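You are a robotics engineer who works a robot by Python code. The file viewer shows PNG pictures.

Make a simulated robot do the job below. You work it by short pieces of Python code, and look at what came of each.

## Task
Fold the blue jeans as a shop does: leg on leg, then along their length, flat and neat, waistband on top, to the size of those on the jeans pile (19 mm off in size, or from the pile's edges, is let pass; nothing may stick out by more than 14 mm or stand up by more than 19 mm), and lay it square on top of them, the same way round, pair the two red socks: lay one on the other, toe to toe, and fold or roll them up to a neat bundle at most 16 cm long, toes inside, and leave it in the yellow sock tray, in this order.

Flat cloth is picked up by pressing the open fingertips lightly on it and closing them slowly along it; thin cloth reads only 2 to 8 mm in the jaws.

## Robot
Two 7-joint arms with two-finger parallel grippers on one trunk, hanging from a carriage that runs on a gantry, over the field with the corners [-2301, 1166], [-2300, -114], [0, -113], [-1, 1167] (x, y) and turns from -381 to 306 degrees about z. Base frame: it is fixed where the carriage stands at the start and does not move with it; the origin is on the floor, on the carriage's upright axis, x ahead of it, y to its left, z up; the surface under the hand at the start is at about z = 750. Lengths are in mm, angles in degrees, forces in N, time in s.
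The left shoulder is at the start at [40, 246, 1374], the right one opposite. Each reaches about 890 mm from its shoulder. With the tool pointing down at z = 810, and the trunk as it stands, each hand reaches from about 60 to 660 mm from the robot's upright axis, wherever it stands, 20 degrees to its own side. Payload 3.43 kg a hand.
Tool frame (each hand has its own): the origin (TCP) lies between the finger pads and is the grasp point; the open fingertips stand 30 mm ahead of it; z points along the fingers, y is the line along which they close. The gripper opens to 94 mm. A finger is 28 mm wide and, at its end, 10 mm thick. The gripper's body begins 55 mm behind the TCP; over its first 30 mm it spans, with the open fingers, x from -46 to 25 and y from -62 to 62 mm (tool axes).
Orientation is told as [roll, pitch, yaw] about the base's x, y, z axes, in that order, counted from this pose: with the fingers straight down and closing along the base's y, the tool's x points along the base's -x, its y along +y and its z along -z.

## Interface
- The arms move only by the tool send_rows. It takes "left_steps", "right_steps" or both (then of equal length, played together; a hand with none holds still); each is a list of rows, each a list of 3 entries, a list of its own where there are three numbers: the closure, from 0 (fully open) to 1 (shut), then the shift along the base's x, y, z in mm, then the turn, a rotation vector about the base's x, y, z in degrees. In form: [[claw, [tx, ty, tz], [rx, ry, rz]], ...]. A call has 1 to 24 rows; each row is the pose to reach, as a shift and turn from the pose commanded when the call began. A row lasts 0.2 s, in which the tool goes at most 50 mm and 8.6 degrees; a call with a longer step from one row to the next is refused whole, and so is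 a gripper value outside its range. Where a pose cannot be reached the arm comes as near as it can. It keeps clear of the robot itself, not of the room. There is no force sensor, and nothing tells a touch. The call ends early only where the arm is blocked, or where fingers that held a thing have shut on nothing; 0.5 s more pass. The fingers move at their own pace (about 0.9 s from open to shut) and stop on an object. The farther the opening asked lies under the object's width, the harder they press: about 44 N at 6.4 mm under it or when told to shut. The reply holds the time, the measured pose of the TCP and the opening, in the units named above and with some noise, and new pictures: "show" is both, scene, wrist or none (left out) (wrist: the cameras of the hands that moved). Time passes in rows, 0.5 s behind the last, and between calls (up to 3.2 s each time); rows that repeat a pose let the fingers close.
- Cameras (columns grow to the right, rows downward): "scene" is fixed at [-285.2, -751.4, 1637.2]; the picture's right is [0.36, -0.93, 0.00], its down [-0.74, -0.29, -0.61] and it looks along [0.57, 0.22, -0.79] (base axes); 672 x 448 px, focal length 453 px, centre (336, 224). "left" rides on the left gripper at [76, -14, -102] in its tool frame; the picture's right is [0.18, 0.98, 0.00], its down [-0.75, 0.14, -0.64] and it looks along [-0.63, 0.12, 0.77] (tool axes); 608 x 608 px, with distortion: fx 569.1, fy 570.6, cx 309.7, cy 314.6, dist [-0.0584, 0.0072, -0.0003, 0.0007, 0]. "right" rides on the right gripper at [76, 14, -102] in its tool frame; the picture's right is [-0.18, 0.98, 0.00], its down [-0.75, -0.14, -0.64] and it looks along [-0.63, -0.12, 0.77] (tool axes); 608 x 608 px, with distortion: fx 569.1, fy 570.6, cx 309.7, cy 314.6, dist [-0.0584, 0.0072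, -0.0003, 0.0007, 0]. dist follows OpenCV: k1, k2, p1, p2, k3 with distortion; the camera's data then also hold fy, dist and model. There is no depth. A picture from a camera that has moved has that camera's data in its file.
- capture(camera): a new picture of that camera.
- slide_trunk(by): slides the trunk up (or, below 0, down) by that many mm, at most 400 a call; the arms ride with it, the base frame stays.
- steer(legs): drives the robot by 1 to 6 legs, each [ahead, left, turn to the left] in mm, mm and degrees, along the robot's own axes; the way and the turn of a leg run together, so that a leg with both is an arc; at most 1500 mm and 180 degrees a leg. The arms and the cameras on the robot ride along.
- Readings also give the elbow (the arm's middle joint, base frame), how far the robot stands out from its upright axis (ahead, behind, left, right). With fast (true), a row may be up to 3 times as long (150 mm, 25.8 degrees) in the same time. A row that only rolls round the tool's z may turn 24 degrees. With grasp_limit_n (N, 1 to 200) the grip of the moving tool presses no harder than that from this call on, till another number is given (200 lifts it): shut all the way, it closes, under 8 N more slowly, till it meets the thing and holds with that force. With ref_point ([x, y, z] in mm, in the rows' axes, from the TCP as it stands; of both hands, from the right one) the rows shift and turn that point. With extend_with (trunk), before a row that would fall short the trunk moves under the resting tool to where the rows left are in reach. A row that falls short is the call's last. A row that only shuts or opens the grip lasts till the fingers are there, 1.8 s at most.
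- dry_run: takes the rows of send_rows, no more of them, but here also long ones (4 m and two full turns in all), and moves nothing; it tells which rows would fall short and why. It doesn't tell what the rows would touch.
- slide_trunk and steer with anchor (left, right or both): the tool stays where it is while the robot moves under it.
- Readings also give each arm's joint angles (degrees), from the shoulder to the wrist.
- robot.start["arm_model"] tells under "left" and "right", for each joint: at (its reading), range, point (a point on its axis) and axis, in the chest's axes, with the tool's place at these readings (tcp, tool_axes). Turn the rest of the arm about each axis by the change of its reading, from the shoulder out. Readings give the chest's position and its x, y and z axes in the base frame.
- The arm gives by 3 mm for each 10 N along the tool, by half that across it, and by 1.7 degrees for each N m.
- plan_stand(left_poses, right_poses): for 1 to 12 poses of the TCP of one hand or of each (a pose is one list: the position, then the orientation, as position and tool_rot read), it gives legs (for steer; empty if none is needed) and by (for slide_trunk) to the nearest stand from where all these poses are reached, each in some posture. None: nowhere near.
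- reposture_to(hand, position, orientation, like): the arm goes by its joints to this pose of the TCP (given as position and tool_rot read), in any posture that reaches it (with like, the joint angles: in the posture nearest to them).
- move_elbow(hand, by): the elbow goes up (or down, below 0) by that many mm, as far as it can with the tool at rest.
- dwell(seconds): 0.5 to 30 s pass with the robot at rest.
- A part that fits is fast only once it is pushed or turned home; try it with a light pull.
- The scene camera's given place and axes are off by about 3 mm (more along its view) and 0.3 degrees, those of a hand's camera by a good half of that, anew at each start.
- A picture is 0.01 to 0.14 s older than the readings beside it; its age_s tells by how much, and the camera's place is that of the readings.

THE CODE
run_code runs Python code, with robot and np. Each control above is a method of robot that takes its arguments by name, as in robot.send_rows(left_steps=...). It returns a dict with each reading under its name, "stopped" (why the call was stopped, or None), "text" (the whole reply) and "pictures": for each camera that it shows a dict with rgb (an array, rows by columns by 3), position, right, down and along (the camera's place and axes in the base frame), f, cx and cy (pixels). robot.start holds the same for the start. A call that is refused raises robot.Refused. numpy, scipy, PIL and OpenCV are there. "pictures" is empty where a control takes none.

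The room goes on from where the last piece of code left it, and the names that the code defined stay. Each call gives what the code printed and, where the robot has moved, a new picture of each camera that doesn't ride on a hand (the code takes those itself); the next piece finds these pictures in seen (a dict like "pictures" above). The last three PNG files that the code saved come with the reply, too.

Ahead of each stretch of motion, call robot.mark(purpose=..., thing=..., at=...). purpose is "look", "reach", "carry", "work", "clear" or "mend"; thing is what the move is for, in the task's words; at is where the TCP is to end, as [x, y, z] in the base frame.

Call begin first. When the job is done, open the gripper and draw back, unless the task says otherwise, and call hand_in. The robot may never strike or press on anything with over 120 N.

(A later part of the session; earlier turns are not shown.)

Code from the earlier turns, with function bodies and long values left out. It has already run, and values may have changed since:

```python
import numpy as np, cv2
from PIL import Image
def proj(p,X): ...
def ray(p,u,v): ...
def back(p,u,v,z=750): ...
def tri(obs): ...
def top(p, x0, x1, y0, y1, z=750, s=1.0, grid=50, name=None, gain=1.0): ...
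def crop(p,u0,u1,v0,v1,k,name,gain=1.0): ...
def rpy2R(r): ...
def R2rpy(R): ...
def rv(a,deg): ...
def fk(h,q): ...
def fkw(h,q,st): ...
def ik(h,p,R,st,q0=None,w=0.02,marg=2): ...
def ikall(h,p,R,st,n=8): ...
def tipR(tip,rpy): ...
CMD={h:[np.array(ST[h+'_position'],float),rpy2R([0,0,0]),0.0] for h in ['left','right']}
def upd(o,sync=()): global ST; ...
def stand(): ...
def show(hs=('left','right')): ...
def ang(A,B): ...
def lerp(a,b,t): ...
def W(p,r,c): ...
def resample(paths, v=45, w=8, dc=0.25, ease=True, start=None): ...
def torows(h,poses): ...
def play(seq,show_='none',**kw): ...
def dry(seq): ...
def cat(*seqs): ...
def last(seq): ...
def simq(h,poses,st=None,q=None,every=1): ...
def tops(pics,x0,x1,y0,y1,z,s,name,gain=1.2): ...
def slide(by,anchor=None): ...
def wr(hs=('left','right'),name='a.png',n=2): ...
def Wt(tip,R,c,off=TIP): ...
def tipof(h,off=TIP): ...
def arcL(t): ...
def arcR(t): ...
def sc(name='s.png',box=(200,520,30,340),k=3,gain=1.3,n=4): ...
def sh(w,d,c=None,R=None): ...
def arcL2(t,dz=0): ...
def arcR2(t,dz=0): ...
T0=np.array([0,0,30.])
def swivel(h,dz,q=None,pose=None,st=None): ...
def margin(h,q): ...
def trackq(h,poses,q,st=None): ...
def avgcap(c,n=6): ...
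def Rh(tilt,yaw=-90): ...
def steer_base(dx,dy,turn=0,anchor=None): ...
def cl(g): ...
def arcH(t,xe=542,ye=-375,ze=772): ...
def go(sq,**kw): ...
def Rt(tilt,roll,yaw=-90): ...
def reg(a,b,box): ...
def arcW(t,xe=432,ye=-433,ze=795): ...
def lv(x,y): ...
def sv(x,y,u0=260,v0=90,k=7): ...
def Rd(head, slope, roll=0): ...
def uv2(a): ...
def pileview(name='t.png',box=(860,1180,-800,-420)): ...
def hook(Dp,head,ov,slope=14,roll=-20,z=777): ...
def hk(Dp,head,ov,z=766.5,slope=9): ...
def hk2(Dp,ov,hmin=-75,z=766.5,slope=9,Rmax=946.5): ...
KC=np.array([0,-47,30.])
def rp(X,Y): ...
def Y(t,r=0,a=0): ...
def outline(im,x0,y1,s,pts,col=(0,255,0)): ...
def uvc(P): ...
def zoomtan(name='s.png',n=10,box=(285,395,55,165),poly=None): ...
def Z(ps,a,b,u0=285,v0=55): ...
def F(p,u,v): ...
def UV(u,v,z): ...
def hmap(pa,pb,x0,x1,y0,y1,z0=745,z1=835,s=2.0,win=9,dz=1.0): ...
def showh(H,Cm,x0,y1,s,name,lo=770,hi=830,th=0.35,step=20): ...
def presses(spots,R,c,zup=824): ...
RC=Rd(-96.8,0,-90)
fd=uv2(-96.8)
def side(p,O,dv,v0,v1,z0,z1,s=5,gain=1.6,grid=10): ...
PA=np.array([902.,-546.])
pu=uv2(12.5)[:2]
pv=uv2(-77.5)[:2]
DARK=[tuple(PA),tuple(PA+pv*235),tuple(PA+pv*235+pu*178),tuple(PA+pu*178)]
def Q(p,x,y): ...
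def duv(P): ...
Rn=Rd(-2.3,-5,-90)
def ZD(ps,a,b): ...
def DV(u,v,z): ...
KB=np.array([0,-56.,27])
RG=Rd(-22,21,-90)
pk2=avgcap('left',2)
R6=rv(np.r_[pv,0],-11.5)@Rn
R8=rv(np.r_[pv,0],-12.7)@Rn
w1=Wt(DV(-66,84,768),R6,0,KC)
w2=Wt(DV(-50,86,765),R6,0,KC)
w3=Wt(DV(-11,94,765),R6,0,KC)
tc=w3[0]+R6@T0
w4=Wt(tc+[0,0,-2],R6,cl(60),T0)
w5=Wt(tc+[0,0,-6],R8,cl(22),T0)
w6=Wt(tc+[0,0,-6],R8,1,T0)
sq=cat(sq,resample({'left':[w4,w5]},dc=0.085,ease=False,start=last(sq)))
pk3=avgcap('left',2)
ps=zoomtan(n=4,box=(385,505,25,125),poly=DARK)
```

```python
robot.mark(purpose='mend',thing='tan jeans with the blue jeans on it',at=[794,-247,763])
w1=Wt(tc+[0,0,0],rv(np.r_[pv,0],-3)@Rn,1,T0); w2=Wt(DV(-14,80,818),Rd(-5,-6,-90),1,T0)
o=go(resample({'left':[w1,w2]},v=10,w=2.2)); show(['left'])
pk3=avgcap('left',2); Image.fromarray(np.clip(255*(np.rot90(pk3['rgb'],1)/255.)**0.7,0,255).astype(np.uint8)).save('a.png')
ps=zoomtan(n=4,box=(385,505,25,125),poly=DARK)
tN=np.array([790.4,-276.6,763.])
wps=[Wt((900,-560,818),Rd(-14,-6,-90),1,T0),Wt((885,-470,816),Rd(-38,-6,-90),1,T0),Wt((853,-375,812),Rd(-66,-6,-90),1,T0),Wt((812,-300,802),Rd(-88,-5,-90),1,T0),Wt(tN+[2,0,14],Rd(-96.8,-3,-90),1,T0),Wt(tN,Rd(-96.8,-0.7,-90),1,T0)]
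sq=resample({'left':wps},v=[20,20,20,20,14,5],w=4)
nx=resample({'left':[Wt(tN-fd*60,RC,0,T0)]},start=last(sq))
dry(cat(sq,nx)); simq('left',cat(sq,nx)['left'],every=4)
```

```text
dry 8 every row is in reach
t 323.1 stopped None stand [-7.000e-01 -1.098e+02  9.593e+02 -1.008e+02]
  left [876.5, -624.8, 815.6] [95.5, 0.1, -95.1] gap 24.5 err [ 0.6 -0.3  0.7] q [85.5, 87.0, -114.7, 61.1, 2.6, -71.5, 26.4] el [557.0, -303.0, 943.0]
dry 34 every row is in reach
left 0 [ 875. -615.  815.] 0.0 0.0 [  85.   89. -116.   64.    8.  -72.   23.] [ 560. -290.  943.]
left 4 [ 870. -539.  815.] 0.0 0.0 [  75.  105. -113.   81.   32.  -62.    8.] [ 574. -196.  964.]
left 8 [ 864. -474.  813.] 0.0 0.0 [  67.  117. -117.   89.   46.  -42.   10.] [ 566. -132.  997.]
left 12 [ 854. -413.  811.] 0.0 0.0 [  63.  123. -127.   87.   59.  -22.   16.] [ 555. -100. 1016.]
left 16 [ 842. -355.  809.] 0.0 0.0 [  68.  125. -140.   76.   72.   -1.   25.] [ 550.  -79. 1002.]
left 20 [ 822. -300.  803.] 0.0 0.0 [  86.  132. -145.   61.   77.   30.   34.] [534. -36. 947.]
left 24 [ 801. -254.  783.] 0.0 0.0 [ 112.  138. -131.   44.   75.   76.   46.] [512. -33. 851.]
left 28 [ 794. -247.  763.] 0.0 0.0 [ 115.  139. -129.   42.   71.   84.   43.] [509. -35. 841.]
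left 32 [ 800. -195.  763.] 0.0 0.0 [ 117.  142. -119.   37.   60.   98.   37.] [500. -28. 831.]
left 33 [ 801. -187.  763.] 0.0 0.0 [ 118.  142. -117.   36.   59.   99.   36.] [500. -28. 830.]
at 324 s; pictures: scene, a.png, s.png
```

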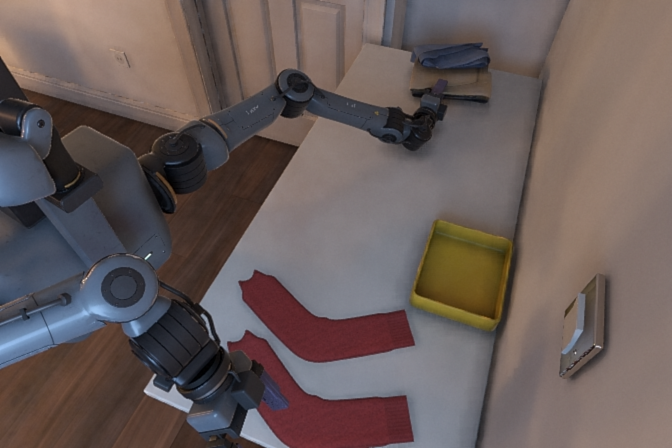

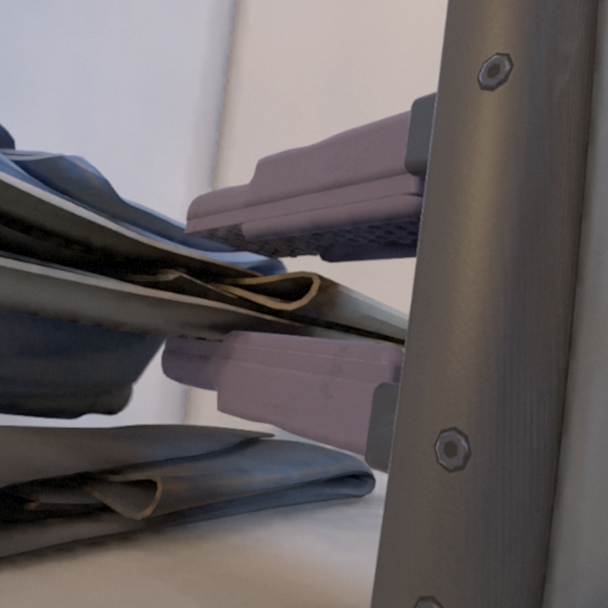

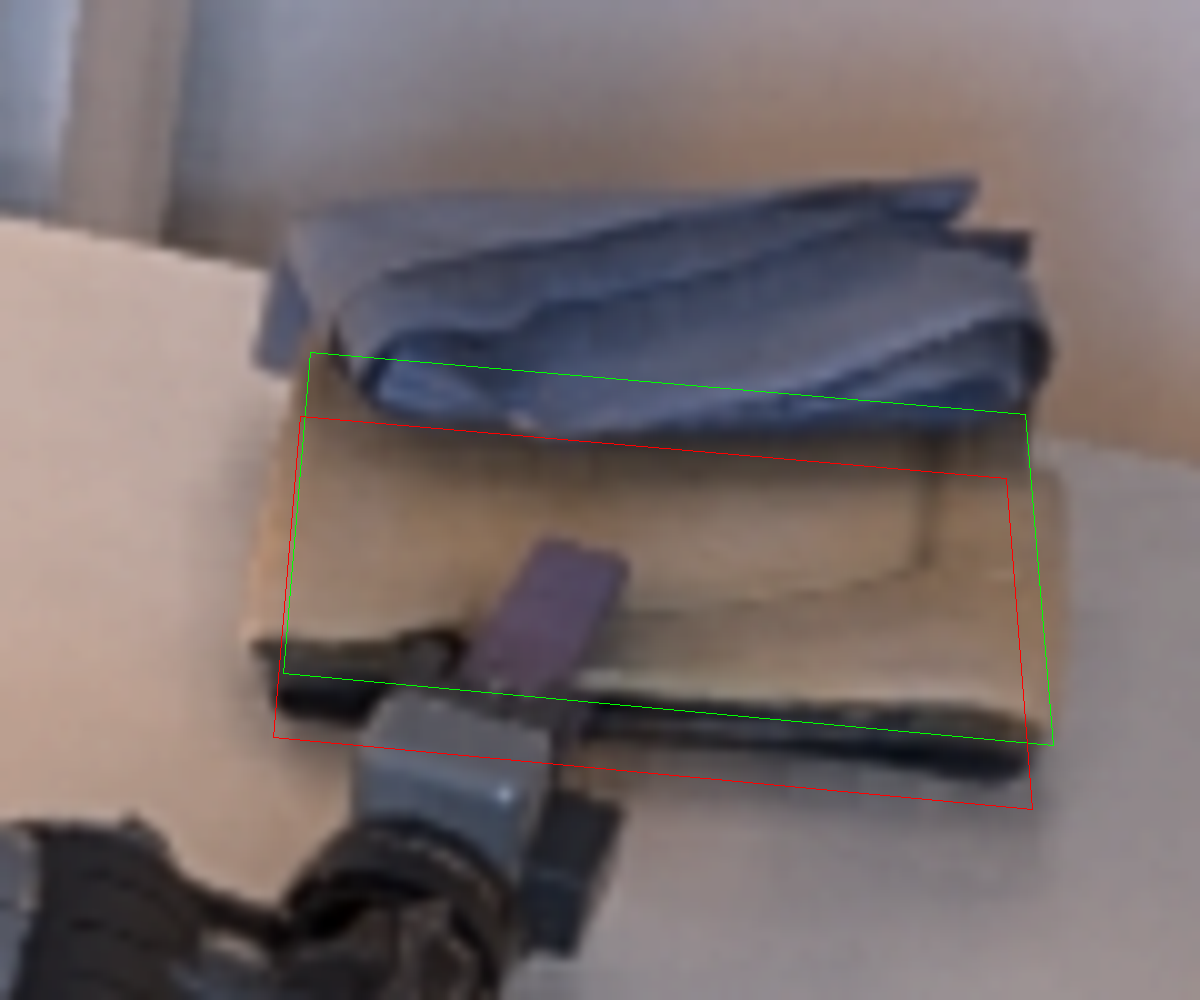

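```python
pm=avgcap('left',5); ps=avgcap('scene',10)
im=np.rot90(pm['rgb'],1)[120:520,0:400]
Image.fromarray(np.clip(255*(im/255.)**0.5,0,255).astype(np.uint8)).resize((1200,1200),Image.BICUBIC).save('a.png')
print('cam',duv(pm['position']),'tip',duv(tipof('left',T0)))
def atu(p,u_,v_,U):
    d=ray(p,u_,v_); t=(U-(p['position'][:2]-PA)@pu)/(d[:2]@pu); return p['position']+d*t
for x,y in ((5,417),(70,417),(110,414),(130,400),(133,380),(160,342)):
    print((x,y),[duv(atu(*Q(pm,x,y),U)).tolist() for U in (120,140,160,180)])
for nm,(a,b) in dict(hang=(262,365),hang2=(278,262),near1=(400,418),near2=(700,432),near3=(1000,410)).items():
    print(nm,[duv(back(*ZD(ps,a,b),z)).tolist() for z in (776,800,820,838)])
ps=zoomtan(n=8,box=(395,505,25,115),poly=DARK)
```

```text
cam [-113.9  -31.3  789.9] tip [-13.5  80.4 818.5]
(5, 417) [[120.0, 105.5, 776.3], [140.0, 117.2, 775.2], [160.0, 128.9, 774.0], [180.0, 140.6, 772.9]]
(70, 417) [[120.0, 136.8, 777.6], [140.0, 151.2, 776.5], [160.0, 165.6, 775.4], [180.0, 180.0, 774.4]]
(110, 414) [[120.0, 159.3, 779.8], [140.0, 175.6, 779.0], [160.0, 191.9, 778.1], [180.0, 208.2, 777.3]]
(130, 400) [[120.0, 170.7, 787.4], [140.0, 188.0, 787.2], [160.0, 205.2, 787.0], [180.0, 222.5, 786.7]]
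(133, 380) [[120.0, 170.9, 797.6], [140.0, 188.2, 798.3], [160.0, 205.5, 799.0], [180.0, 222.8, 799.6]]
(160, 342) [[120.0, 186.1, 819.6], [140.0, 204.6, 822.1], [160.0, 223.2, 824.7], [180.0, 241.8, 827.2]]
hang [[166.2, -15.5, 776.0], [127.7, -16.6, 800.0], [95.7, -17.4, 820.0], [66.8, -18.2, 838.0]]
hang2 [[229.1, -13.5, 776.0], [188.9, -14.6, 800.0], [155.4, -15.5, 820.0], [125.3, -16.3, 838.0]]
near1 [[142.4, 31.1, 776.0], [104.6, 28.7, 800.0], [73.1, 26.8, 820.0], [44.8, 25.0, 838.0]]
near2 [[149.5, 128.7, 776.0], [111.5, 123.6, 800.0], [79.9, 119.4, 820.0], [51.4, 115.6, 838.0]]
near3 [[177.5, 226.6, 776.0], [138.7, 218.8, 800.0], [106.4, 212.3, 820.0], [77.3, 206.5, 838.0]]
at 324 s; pictures: a.png, s.png
```

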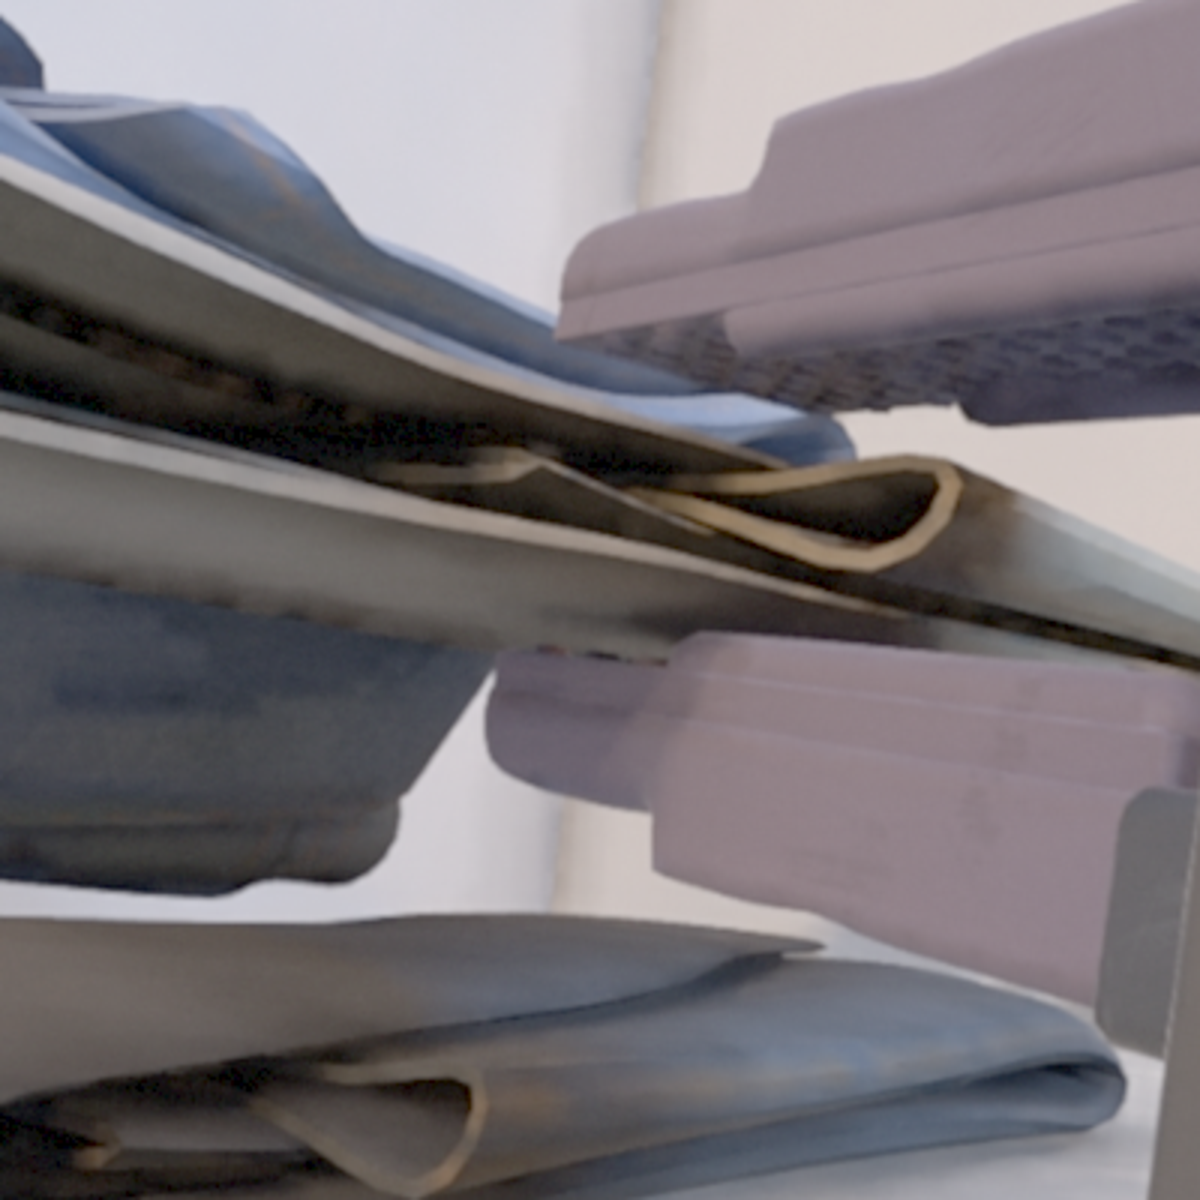

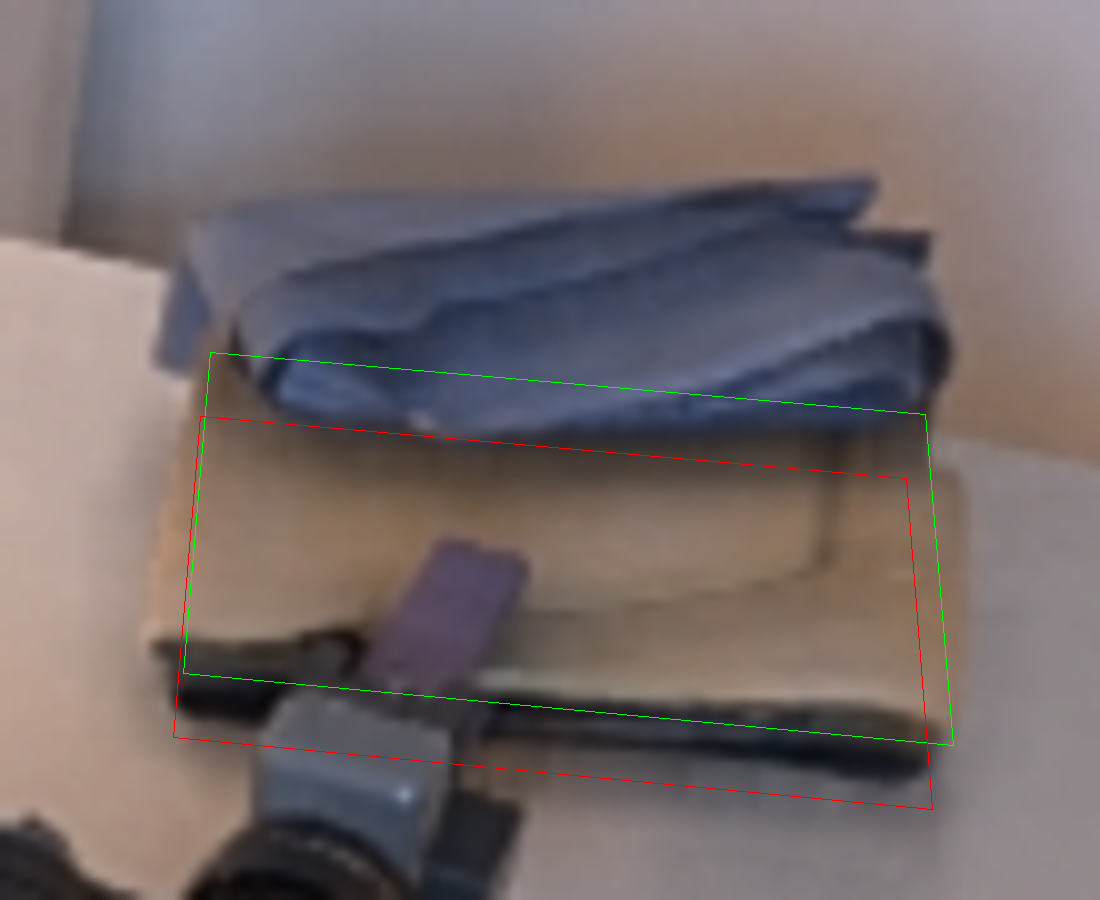

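```python
def RS(s,head=-2.3): return rv(np.r_[pv,0],-s)@Rd(head,0,-90)
robot.mark(purpose='mend',thing='blue jeans',at=[845,-640,804])
w1=Wt(DV(-28,82,813.5),RS(-2.4,-4.4),1,T0); w2=Wt(DV(-40,84,807.5),RS(1.4,-3.7),1,T0); w3=Wt(DV(-47,86,801),RS(5.4,-3),1,T0)
o=go(resample({'left':[w1,w2,w3]},v=6,w=1.4)); show(['left'])
pm=avgcap('left',3); Image.fromarray(np.clip(255*(np.rot90(pm['rgb'],1)/255.)**0.6,0,255).astype(np.uint8)).save('a.png')
ps=zoomtan(n=8,box=(385,505,25,125),poly=DARK)
```

```text
dry 10 every row is in reach
t 326.5 stopped None stand [-5.000e-01 -1.096e+02  9.593e+02 -1.008e+02]
  left [845.9, -638.6, 804.5] [84.7, -1.6, -93.1] gap 24.5 err [ 1.  -0.1  0.8] q [85.2, 85.8, -102.6, 64.0, -27.0, -71.8, 44.7] el [554.0, -312.0, 948.0]
at 326 s; pictures: scene, a.png, s.png
```

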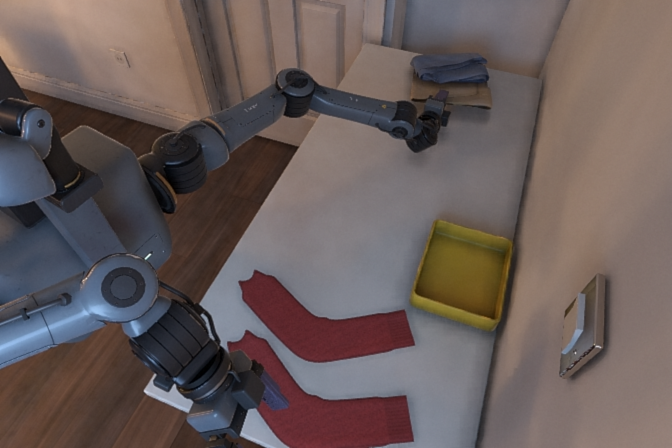

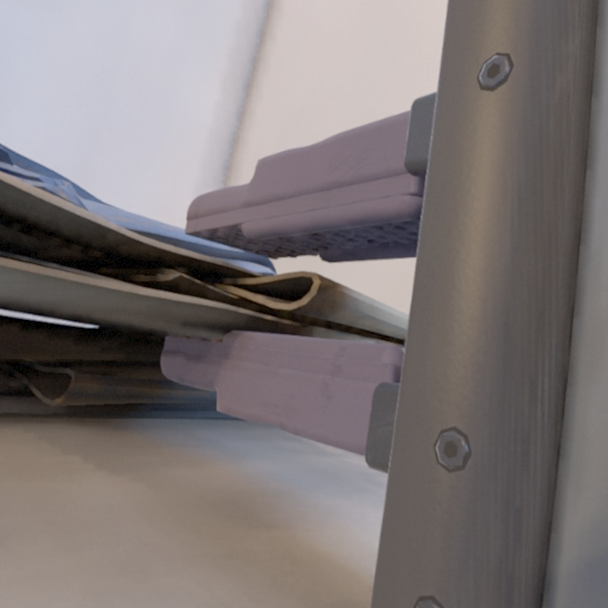

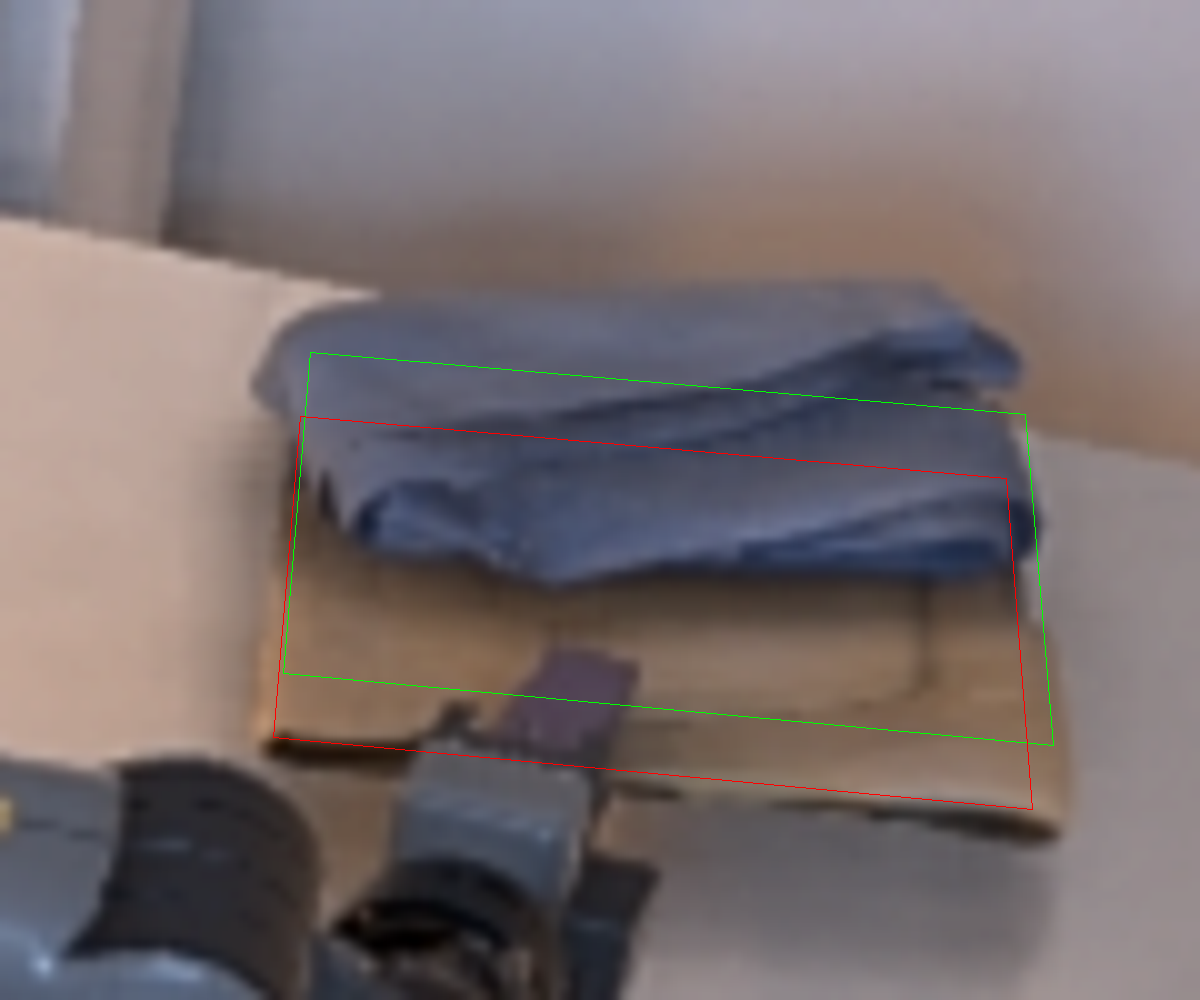

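```python
def nearedge(ps,pts,z): return [duv(back(*ZD(ps,a,b),z)).tolist() for a,b in pts]
print(nearedge(ps,((380,552),(560,582),(750,570),(990,570)),806))
o=go(resample({'left':[Wt(DV(-77,89,800),RS(4.6,-2.6),1,T0)]},v=6,w=1.4)); show(['left'])
pm=avgcap('left',3); Image.fromarray(np.clip(255*(np.rot90(pm['rgb'],1)/255.)**0.6,0,255).astype(np.uint8)).save('a.png')
ps=zoomtan(n=8,box=(385,505,25,125),poly=DARK)
```

```text
[[22.0, 24.6, 806.0], [15.0, 79.6, 806.0], [30.2, 137.2, 806.0], [41.5, 210.0, 806.0]]
dry 7 every row is in reach
t 328.9 stopped None stand [-3.000e-01 -1.099e+02  9.593e+02 -1.008e+02]
  left [816.6, -647.7, 802.3] [85.5, -1.4, -93.1] gap 24.5 err [ 0.4  0.5 -0. ] q [83.3, 84.7, -99.6, 67.3, -33.2, -76.5, 49.9] el [551.0, -319.0, 947.0]
at 329 s; pictures: scene, a.png, s.png
```

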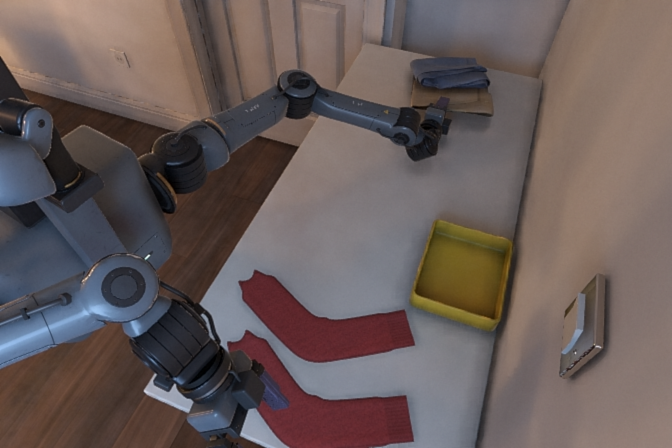

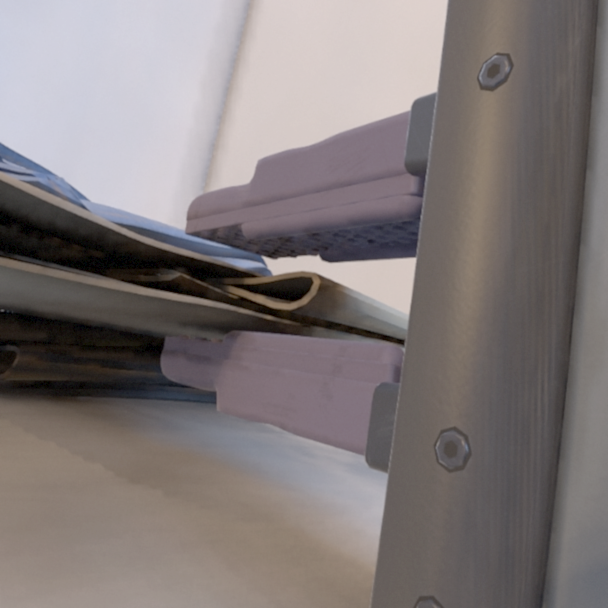

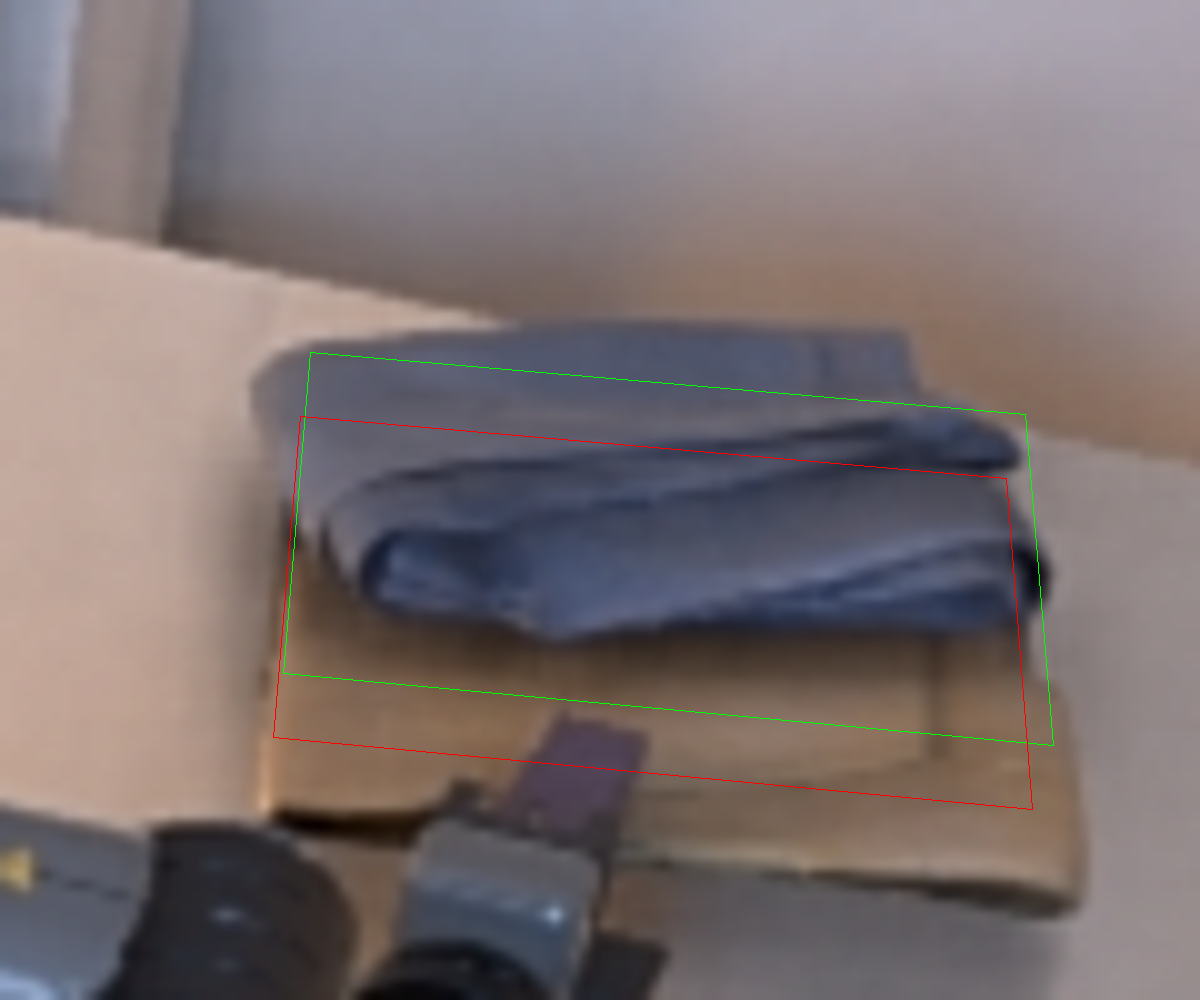

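```python
robot.mark(purpose='mend',thing='blue jeans',at=[776,-612,803])
o=go(resample({'left':[Wt(DV(-94,70,800),RS(4.6,-2.4),1,T0),Wt(DV(-107,45,800),RS(4.6,-2.3),1,T0)]},v=7,w=1.4)); show(['left'])
pm=avgcap('left',3); Image.fromarray(np.clip(255*(np.rot90(pm['rgb'],1)/255.)**0.6,0,255).astype(np.uint8)).save('a.png')
ps=zoomtan(n=8,box=(385,505,35,135),poly=DARK)
```

```text
dry 9 every row is in reach
t 331.2 stopped None stand [-3.000e-01 -1.100e+02  9.593e+02 -1.008e+02]
  left [777.0, -612.3, 802.0] [85.5, -1.3, -92.6] gap 24.5 err [-0.4 -0.4 -0.3] q [77.3, 87.2, -89.4, 77.0, -62.5, -83.2, 75.6] el [556.0, -305.0, 949.0]
at 331 s; pictures: scene, a.png, s.png
```

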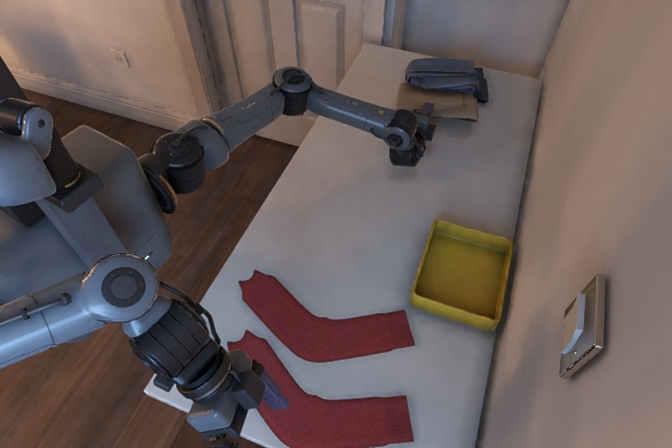

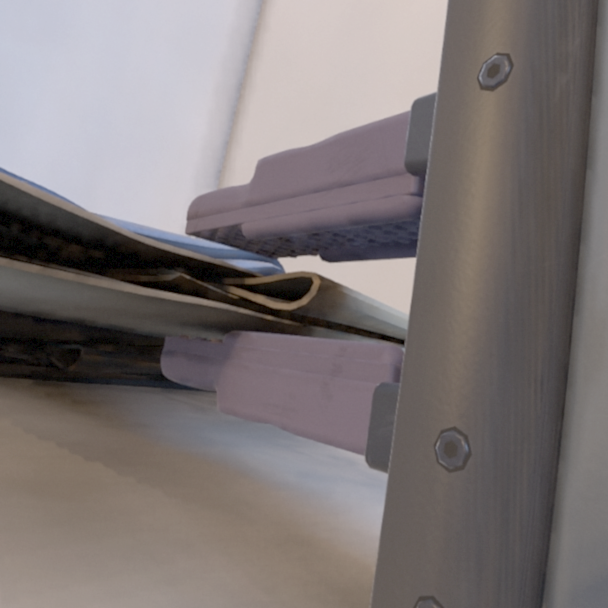

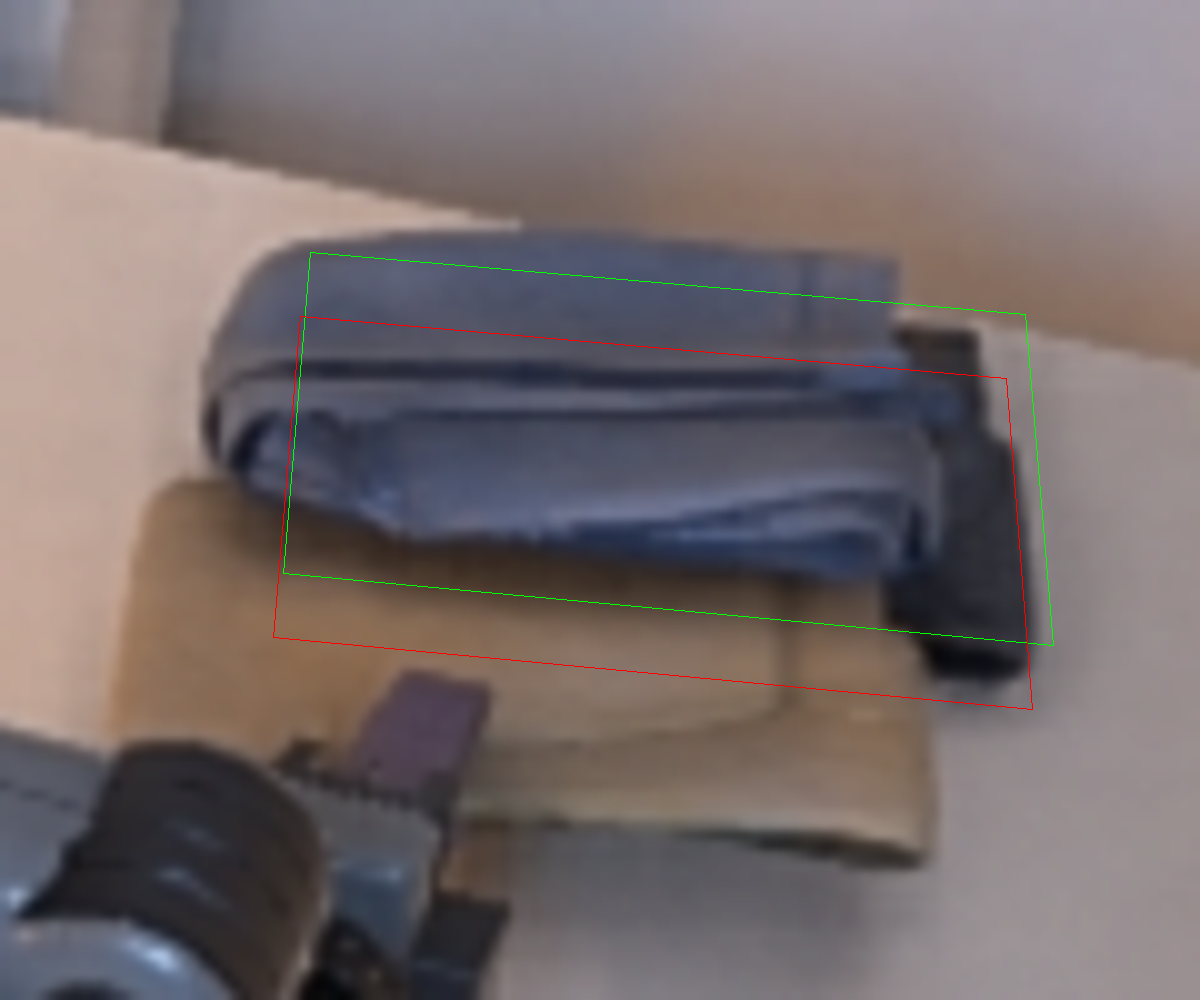

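```python
ps=avgcap('scene',16); pm=avgcap('left',5)
def ZE(ps,a,b): return Z(ps,a,b,385,35)
for z in (802,808,814):
    print(z,[duv(back(*ZE(ps,a,b),z))[:2].tolist() for a,b in ((245,492),(330,518),(400,538),(480,540),(600,552),(720,562),(850,576))])
print('tan far corner',[duv(back(*ZE(ps,175,483),z)).tolist() for z in (792,798)])
print('tan near corner B',[duv(back(*ZE(ps,925,850),z)).tolist() for z in (798,805)])
print('blue far',[duv(back(*ZE(ps,a,b),795)).tolist() for a,b in ((300,243),(550,230),(895,262))])
X,e=tri([ZE(ps,935,520),Q(pm,284,270)]);print('knee',duv(X),e)
im=np.rot90(pm['rgb'],1)[150:420,0:400]
Image.fromarray(np.clip(255*(im/255.)**0.55,0,255).astype(np.uint8)).resize((1600,1080),Image.BICUBIC).save('a.png')
im1=top(ps,740,1140,-830,-450,z=806,s=2.4,gain=1.7); outline(im1,740,-450,2.4,DARK)
TN=[tuple(DV(u,v,0)[:2]) for u,v in ((-144,-48),(-144,187),(34,187),(34,-48))]
outline(im1,740,-450,2.4,TN,(255,0,0))
Image.fromarray(im1).save('t.png')
```

```text
802 [[0.8, -15.2], [-8.4, 11.2], [-15.3, 32.6], [-12.6, 56.7], [-13.0, 92.8], [-12.5, 128.6], [-13.4, 167.3]]
808 [[-7.9, -15.5], [-17.1, 10.7], [-23.9, 32.0], [-21.2, 55.9], [-21.6, 91.7], [-21.1, 127.3], [-22.1, 165.7]]
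814 [[-16.6, -15.8], [-25.8, 10.2], [-32.5, 31.4], [-29.8, 55.1], [-30.3, 90.7], [-29.7, 126.0], [-30.7, 164.1]]
tan far corner [[16.7, -36.6, 792.0], [8.0, -36.7, 798.0]]
tan near corner B [[-134.4, 186.3, 798.0], [-143.4, 184.4, 805.0]]
blue far [[150.4, -4.7, 795.0], [170.6, 76.2, 795.0], [169.3, 187.8, 795.0]]
knee [-14.6 185.6 826.8] [1.9979341620460938, 1.9979341620460749]
at 331 s; pictures: a.png, t.png
```

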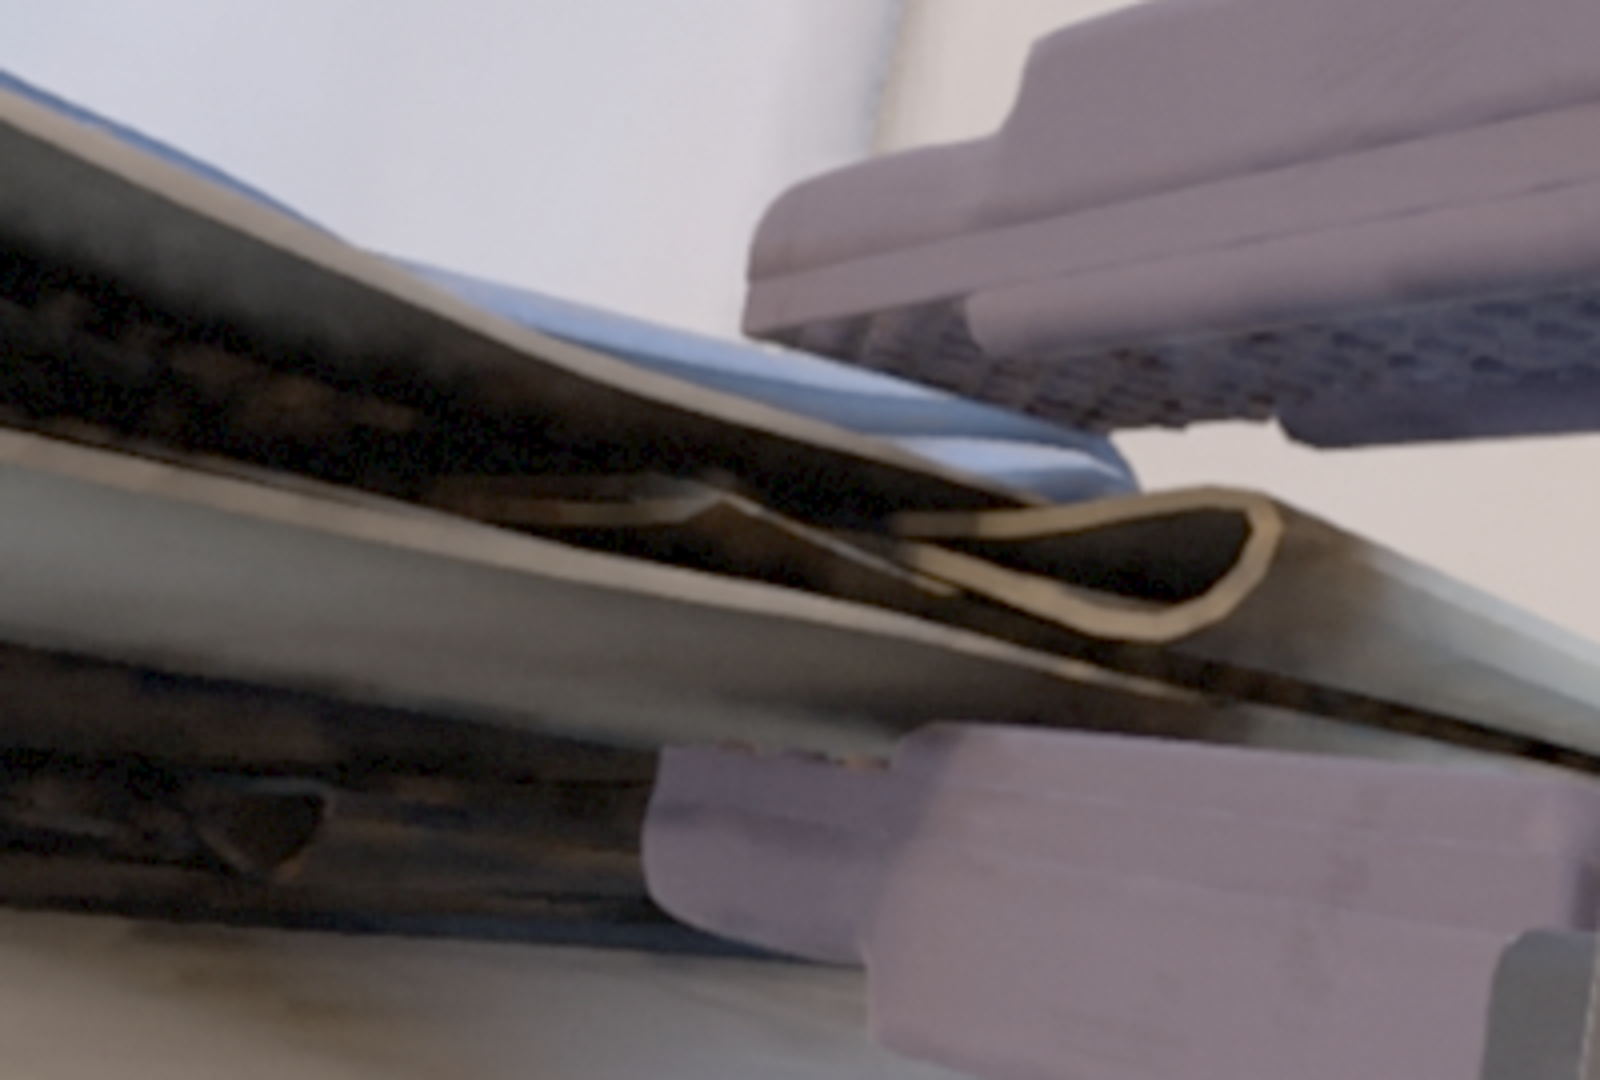

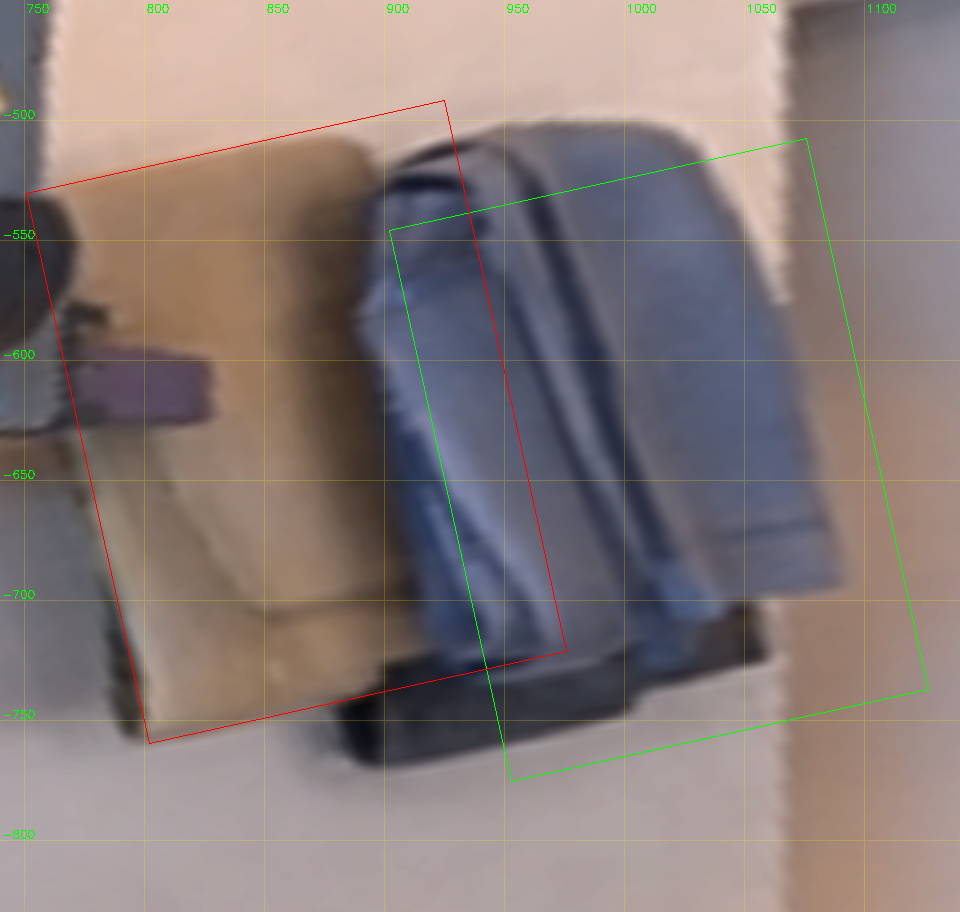

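```python
def KL(g,d=38): return np.array([0,-g/2,30.-d])
c0=CMD['left'][0]+CMD['left'][1]@KL(24.5); print('contact now',duv(c0))
cu,cv,cz=duv(c0)
def rampw(s,g,du,z,head=-2.3): return Wt(DV(cu+du,cv,z),RS(s,head),cl(g) if g<93 else 0,KL(g))
wps=[rampw(5,24.5,0,cz),rampw(7,45,1,cz-1),rampw(18,75,3,786),rampw(32,93.9,6,782)]
wps[0][2]=cl(22)
sq=resample({'left':wps},v=8,w=2.5,dc=0.07,ease=False)
nx=resample({'left':[sh(wps[-1],np.r_[-pu*45,0])]},v=6,start=last(sq))
dry(cat(sq,nx)); simq('left',cat(sq,nx)['left'],every=3)
w=wps[-1]; print('outer tip edge',[duv(w[0]+w[1]@np.array([x,-57,28.])) for x in (-14,14)])
```

```text
contact now [-144.6   35.3  790.7]
dry 27 every row is in reach
left 0 [ 777. -612.  802.] 0.0 0.0 [ 77.  87. -89.  76. -64. -83.  77.] [ 555. -307.  949.]
left 3 [ 778. -612.  803.] 0.0 0.0 [ 77.  87. -89.  76. -64. -83.  77.] [ 556. -306.  949.]
left 6 [ 780. -611.  811.] 0.0 0.0 [ 78.  88. -88.  77. -65. -81.  76.] [ 557. -303.  952.]
left 9 [ 786. -610.  816.] 0.0 0.0 [ 81.  89. -85.  76. -68. -76.  75.] [ 559. -297.  955.]
left 12 [ 793. -608.  819.] 0.0 0.0 [ 83.  90. -83.  75. -70. -69.  74.] [ 560. -292.  959.]
left 15 [ 800. -607.  818.] 0.0 0.0 [ 84.  90. -81.  72. -71. -62.  73.] [ 561. -289.  961.]
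left 18 [ 803. -606.  818.] 0.0 0.0 [ 86.  90. -80.  70. -72. -58.  72.] [ 561. -289.  962.]
left 21 [ 786. -610.  818.] 0.0 0.0 [ 86.  89. -80.  72. -77. -59.  77.] [ 560. -294.  962.]
left 24 [ 770. -614.  818.] 0.0 0.0 [ 86.  88. -80.  73. -81. -60.  82.] [ 557. -301.  962.]
left 26 [ 762. -615.  818.] 0.2 0.0 [ 138.   86. -136.   74.  -82.  -56.   87.] [ 555. -306.  979.]
outer tip edge [array([-117.4,   58. ,  756.9]), array([-111.4,   31. ,  753.1])]
at 331 s; pictures: scene
```

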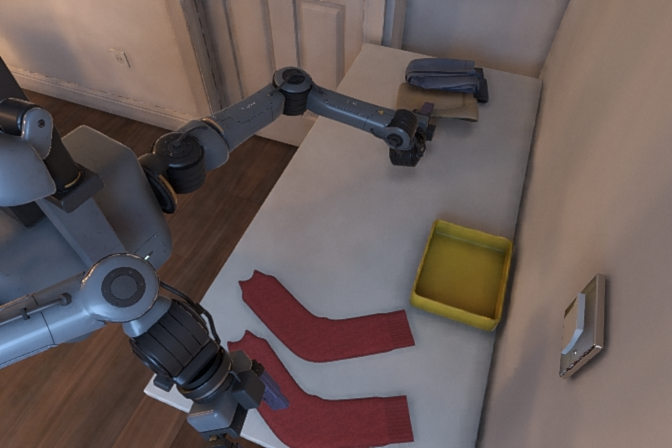

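```python
robot.mark(purpose='mend',thing='tan jeans (let down as a ramp)',at=[785,-612,819])
wps=[rampw(5,24.5,0,cz),rampw(7,45,1,cz-1,-3),rampw(18,75,3,786.5,-6),rampw(32,93.9,6,783,-10)]
wps[0][2]=cl(22)
w=wps[-1]; print('outer tip edge',[duv(w[0]+w[1]@np.array([x,-57,28.])) for x in (-14,14)])
sq=resample({'left':wps},v=8,w=2.5,dc=0.07,ease=False)
sq=cat(sq,resample({'left':[sh(wps[-1],np.r_[-pu*16,0])]},v=5,start=last(sq)))
o=go(sq); show(['left'])
pm=avgcap('left',3); Image.fromarray(np.clip(255*(np.rot90(pm['rgb'],1)/255.)**0.7,0,255).astype(np.uint8)).resize((1000,1000),Image.BICUBIC).save('a.png')
ps=zoomtan(n=8,box=(385,505,35,135),poly=DARK)
```

```text
outer tip edge [array([-120.3,   62. ,  759.7]), array([-111.2,   36.1,  754. ])]
dry 23 every row is in reach
t 336.2 stopped None stand [-3.000e-01 -1.100e+02  9.593e+02 -1.008e+02]
  left [789.7, -609.9, 818.9] [60.1, -11.8, -97.0] gap 93.9 err [-0.1  0.3  0. ] q [89.4, 96.5, -85.8, 80.5, -63.2, -56.2, 68.2] el [570.0, -253.0, 962.0]
at 336 s; pictures: scene, a.png, s.png
```

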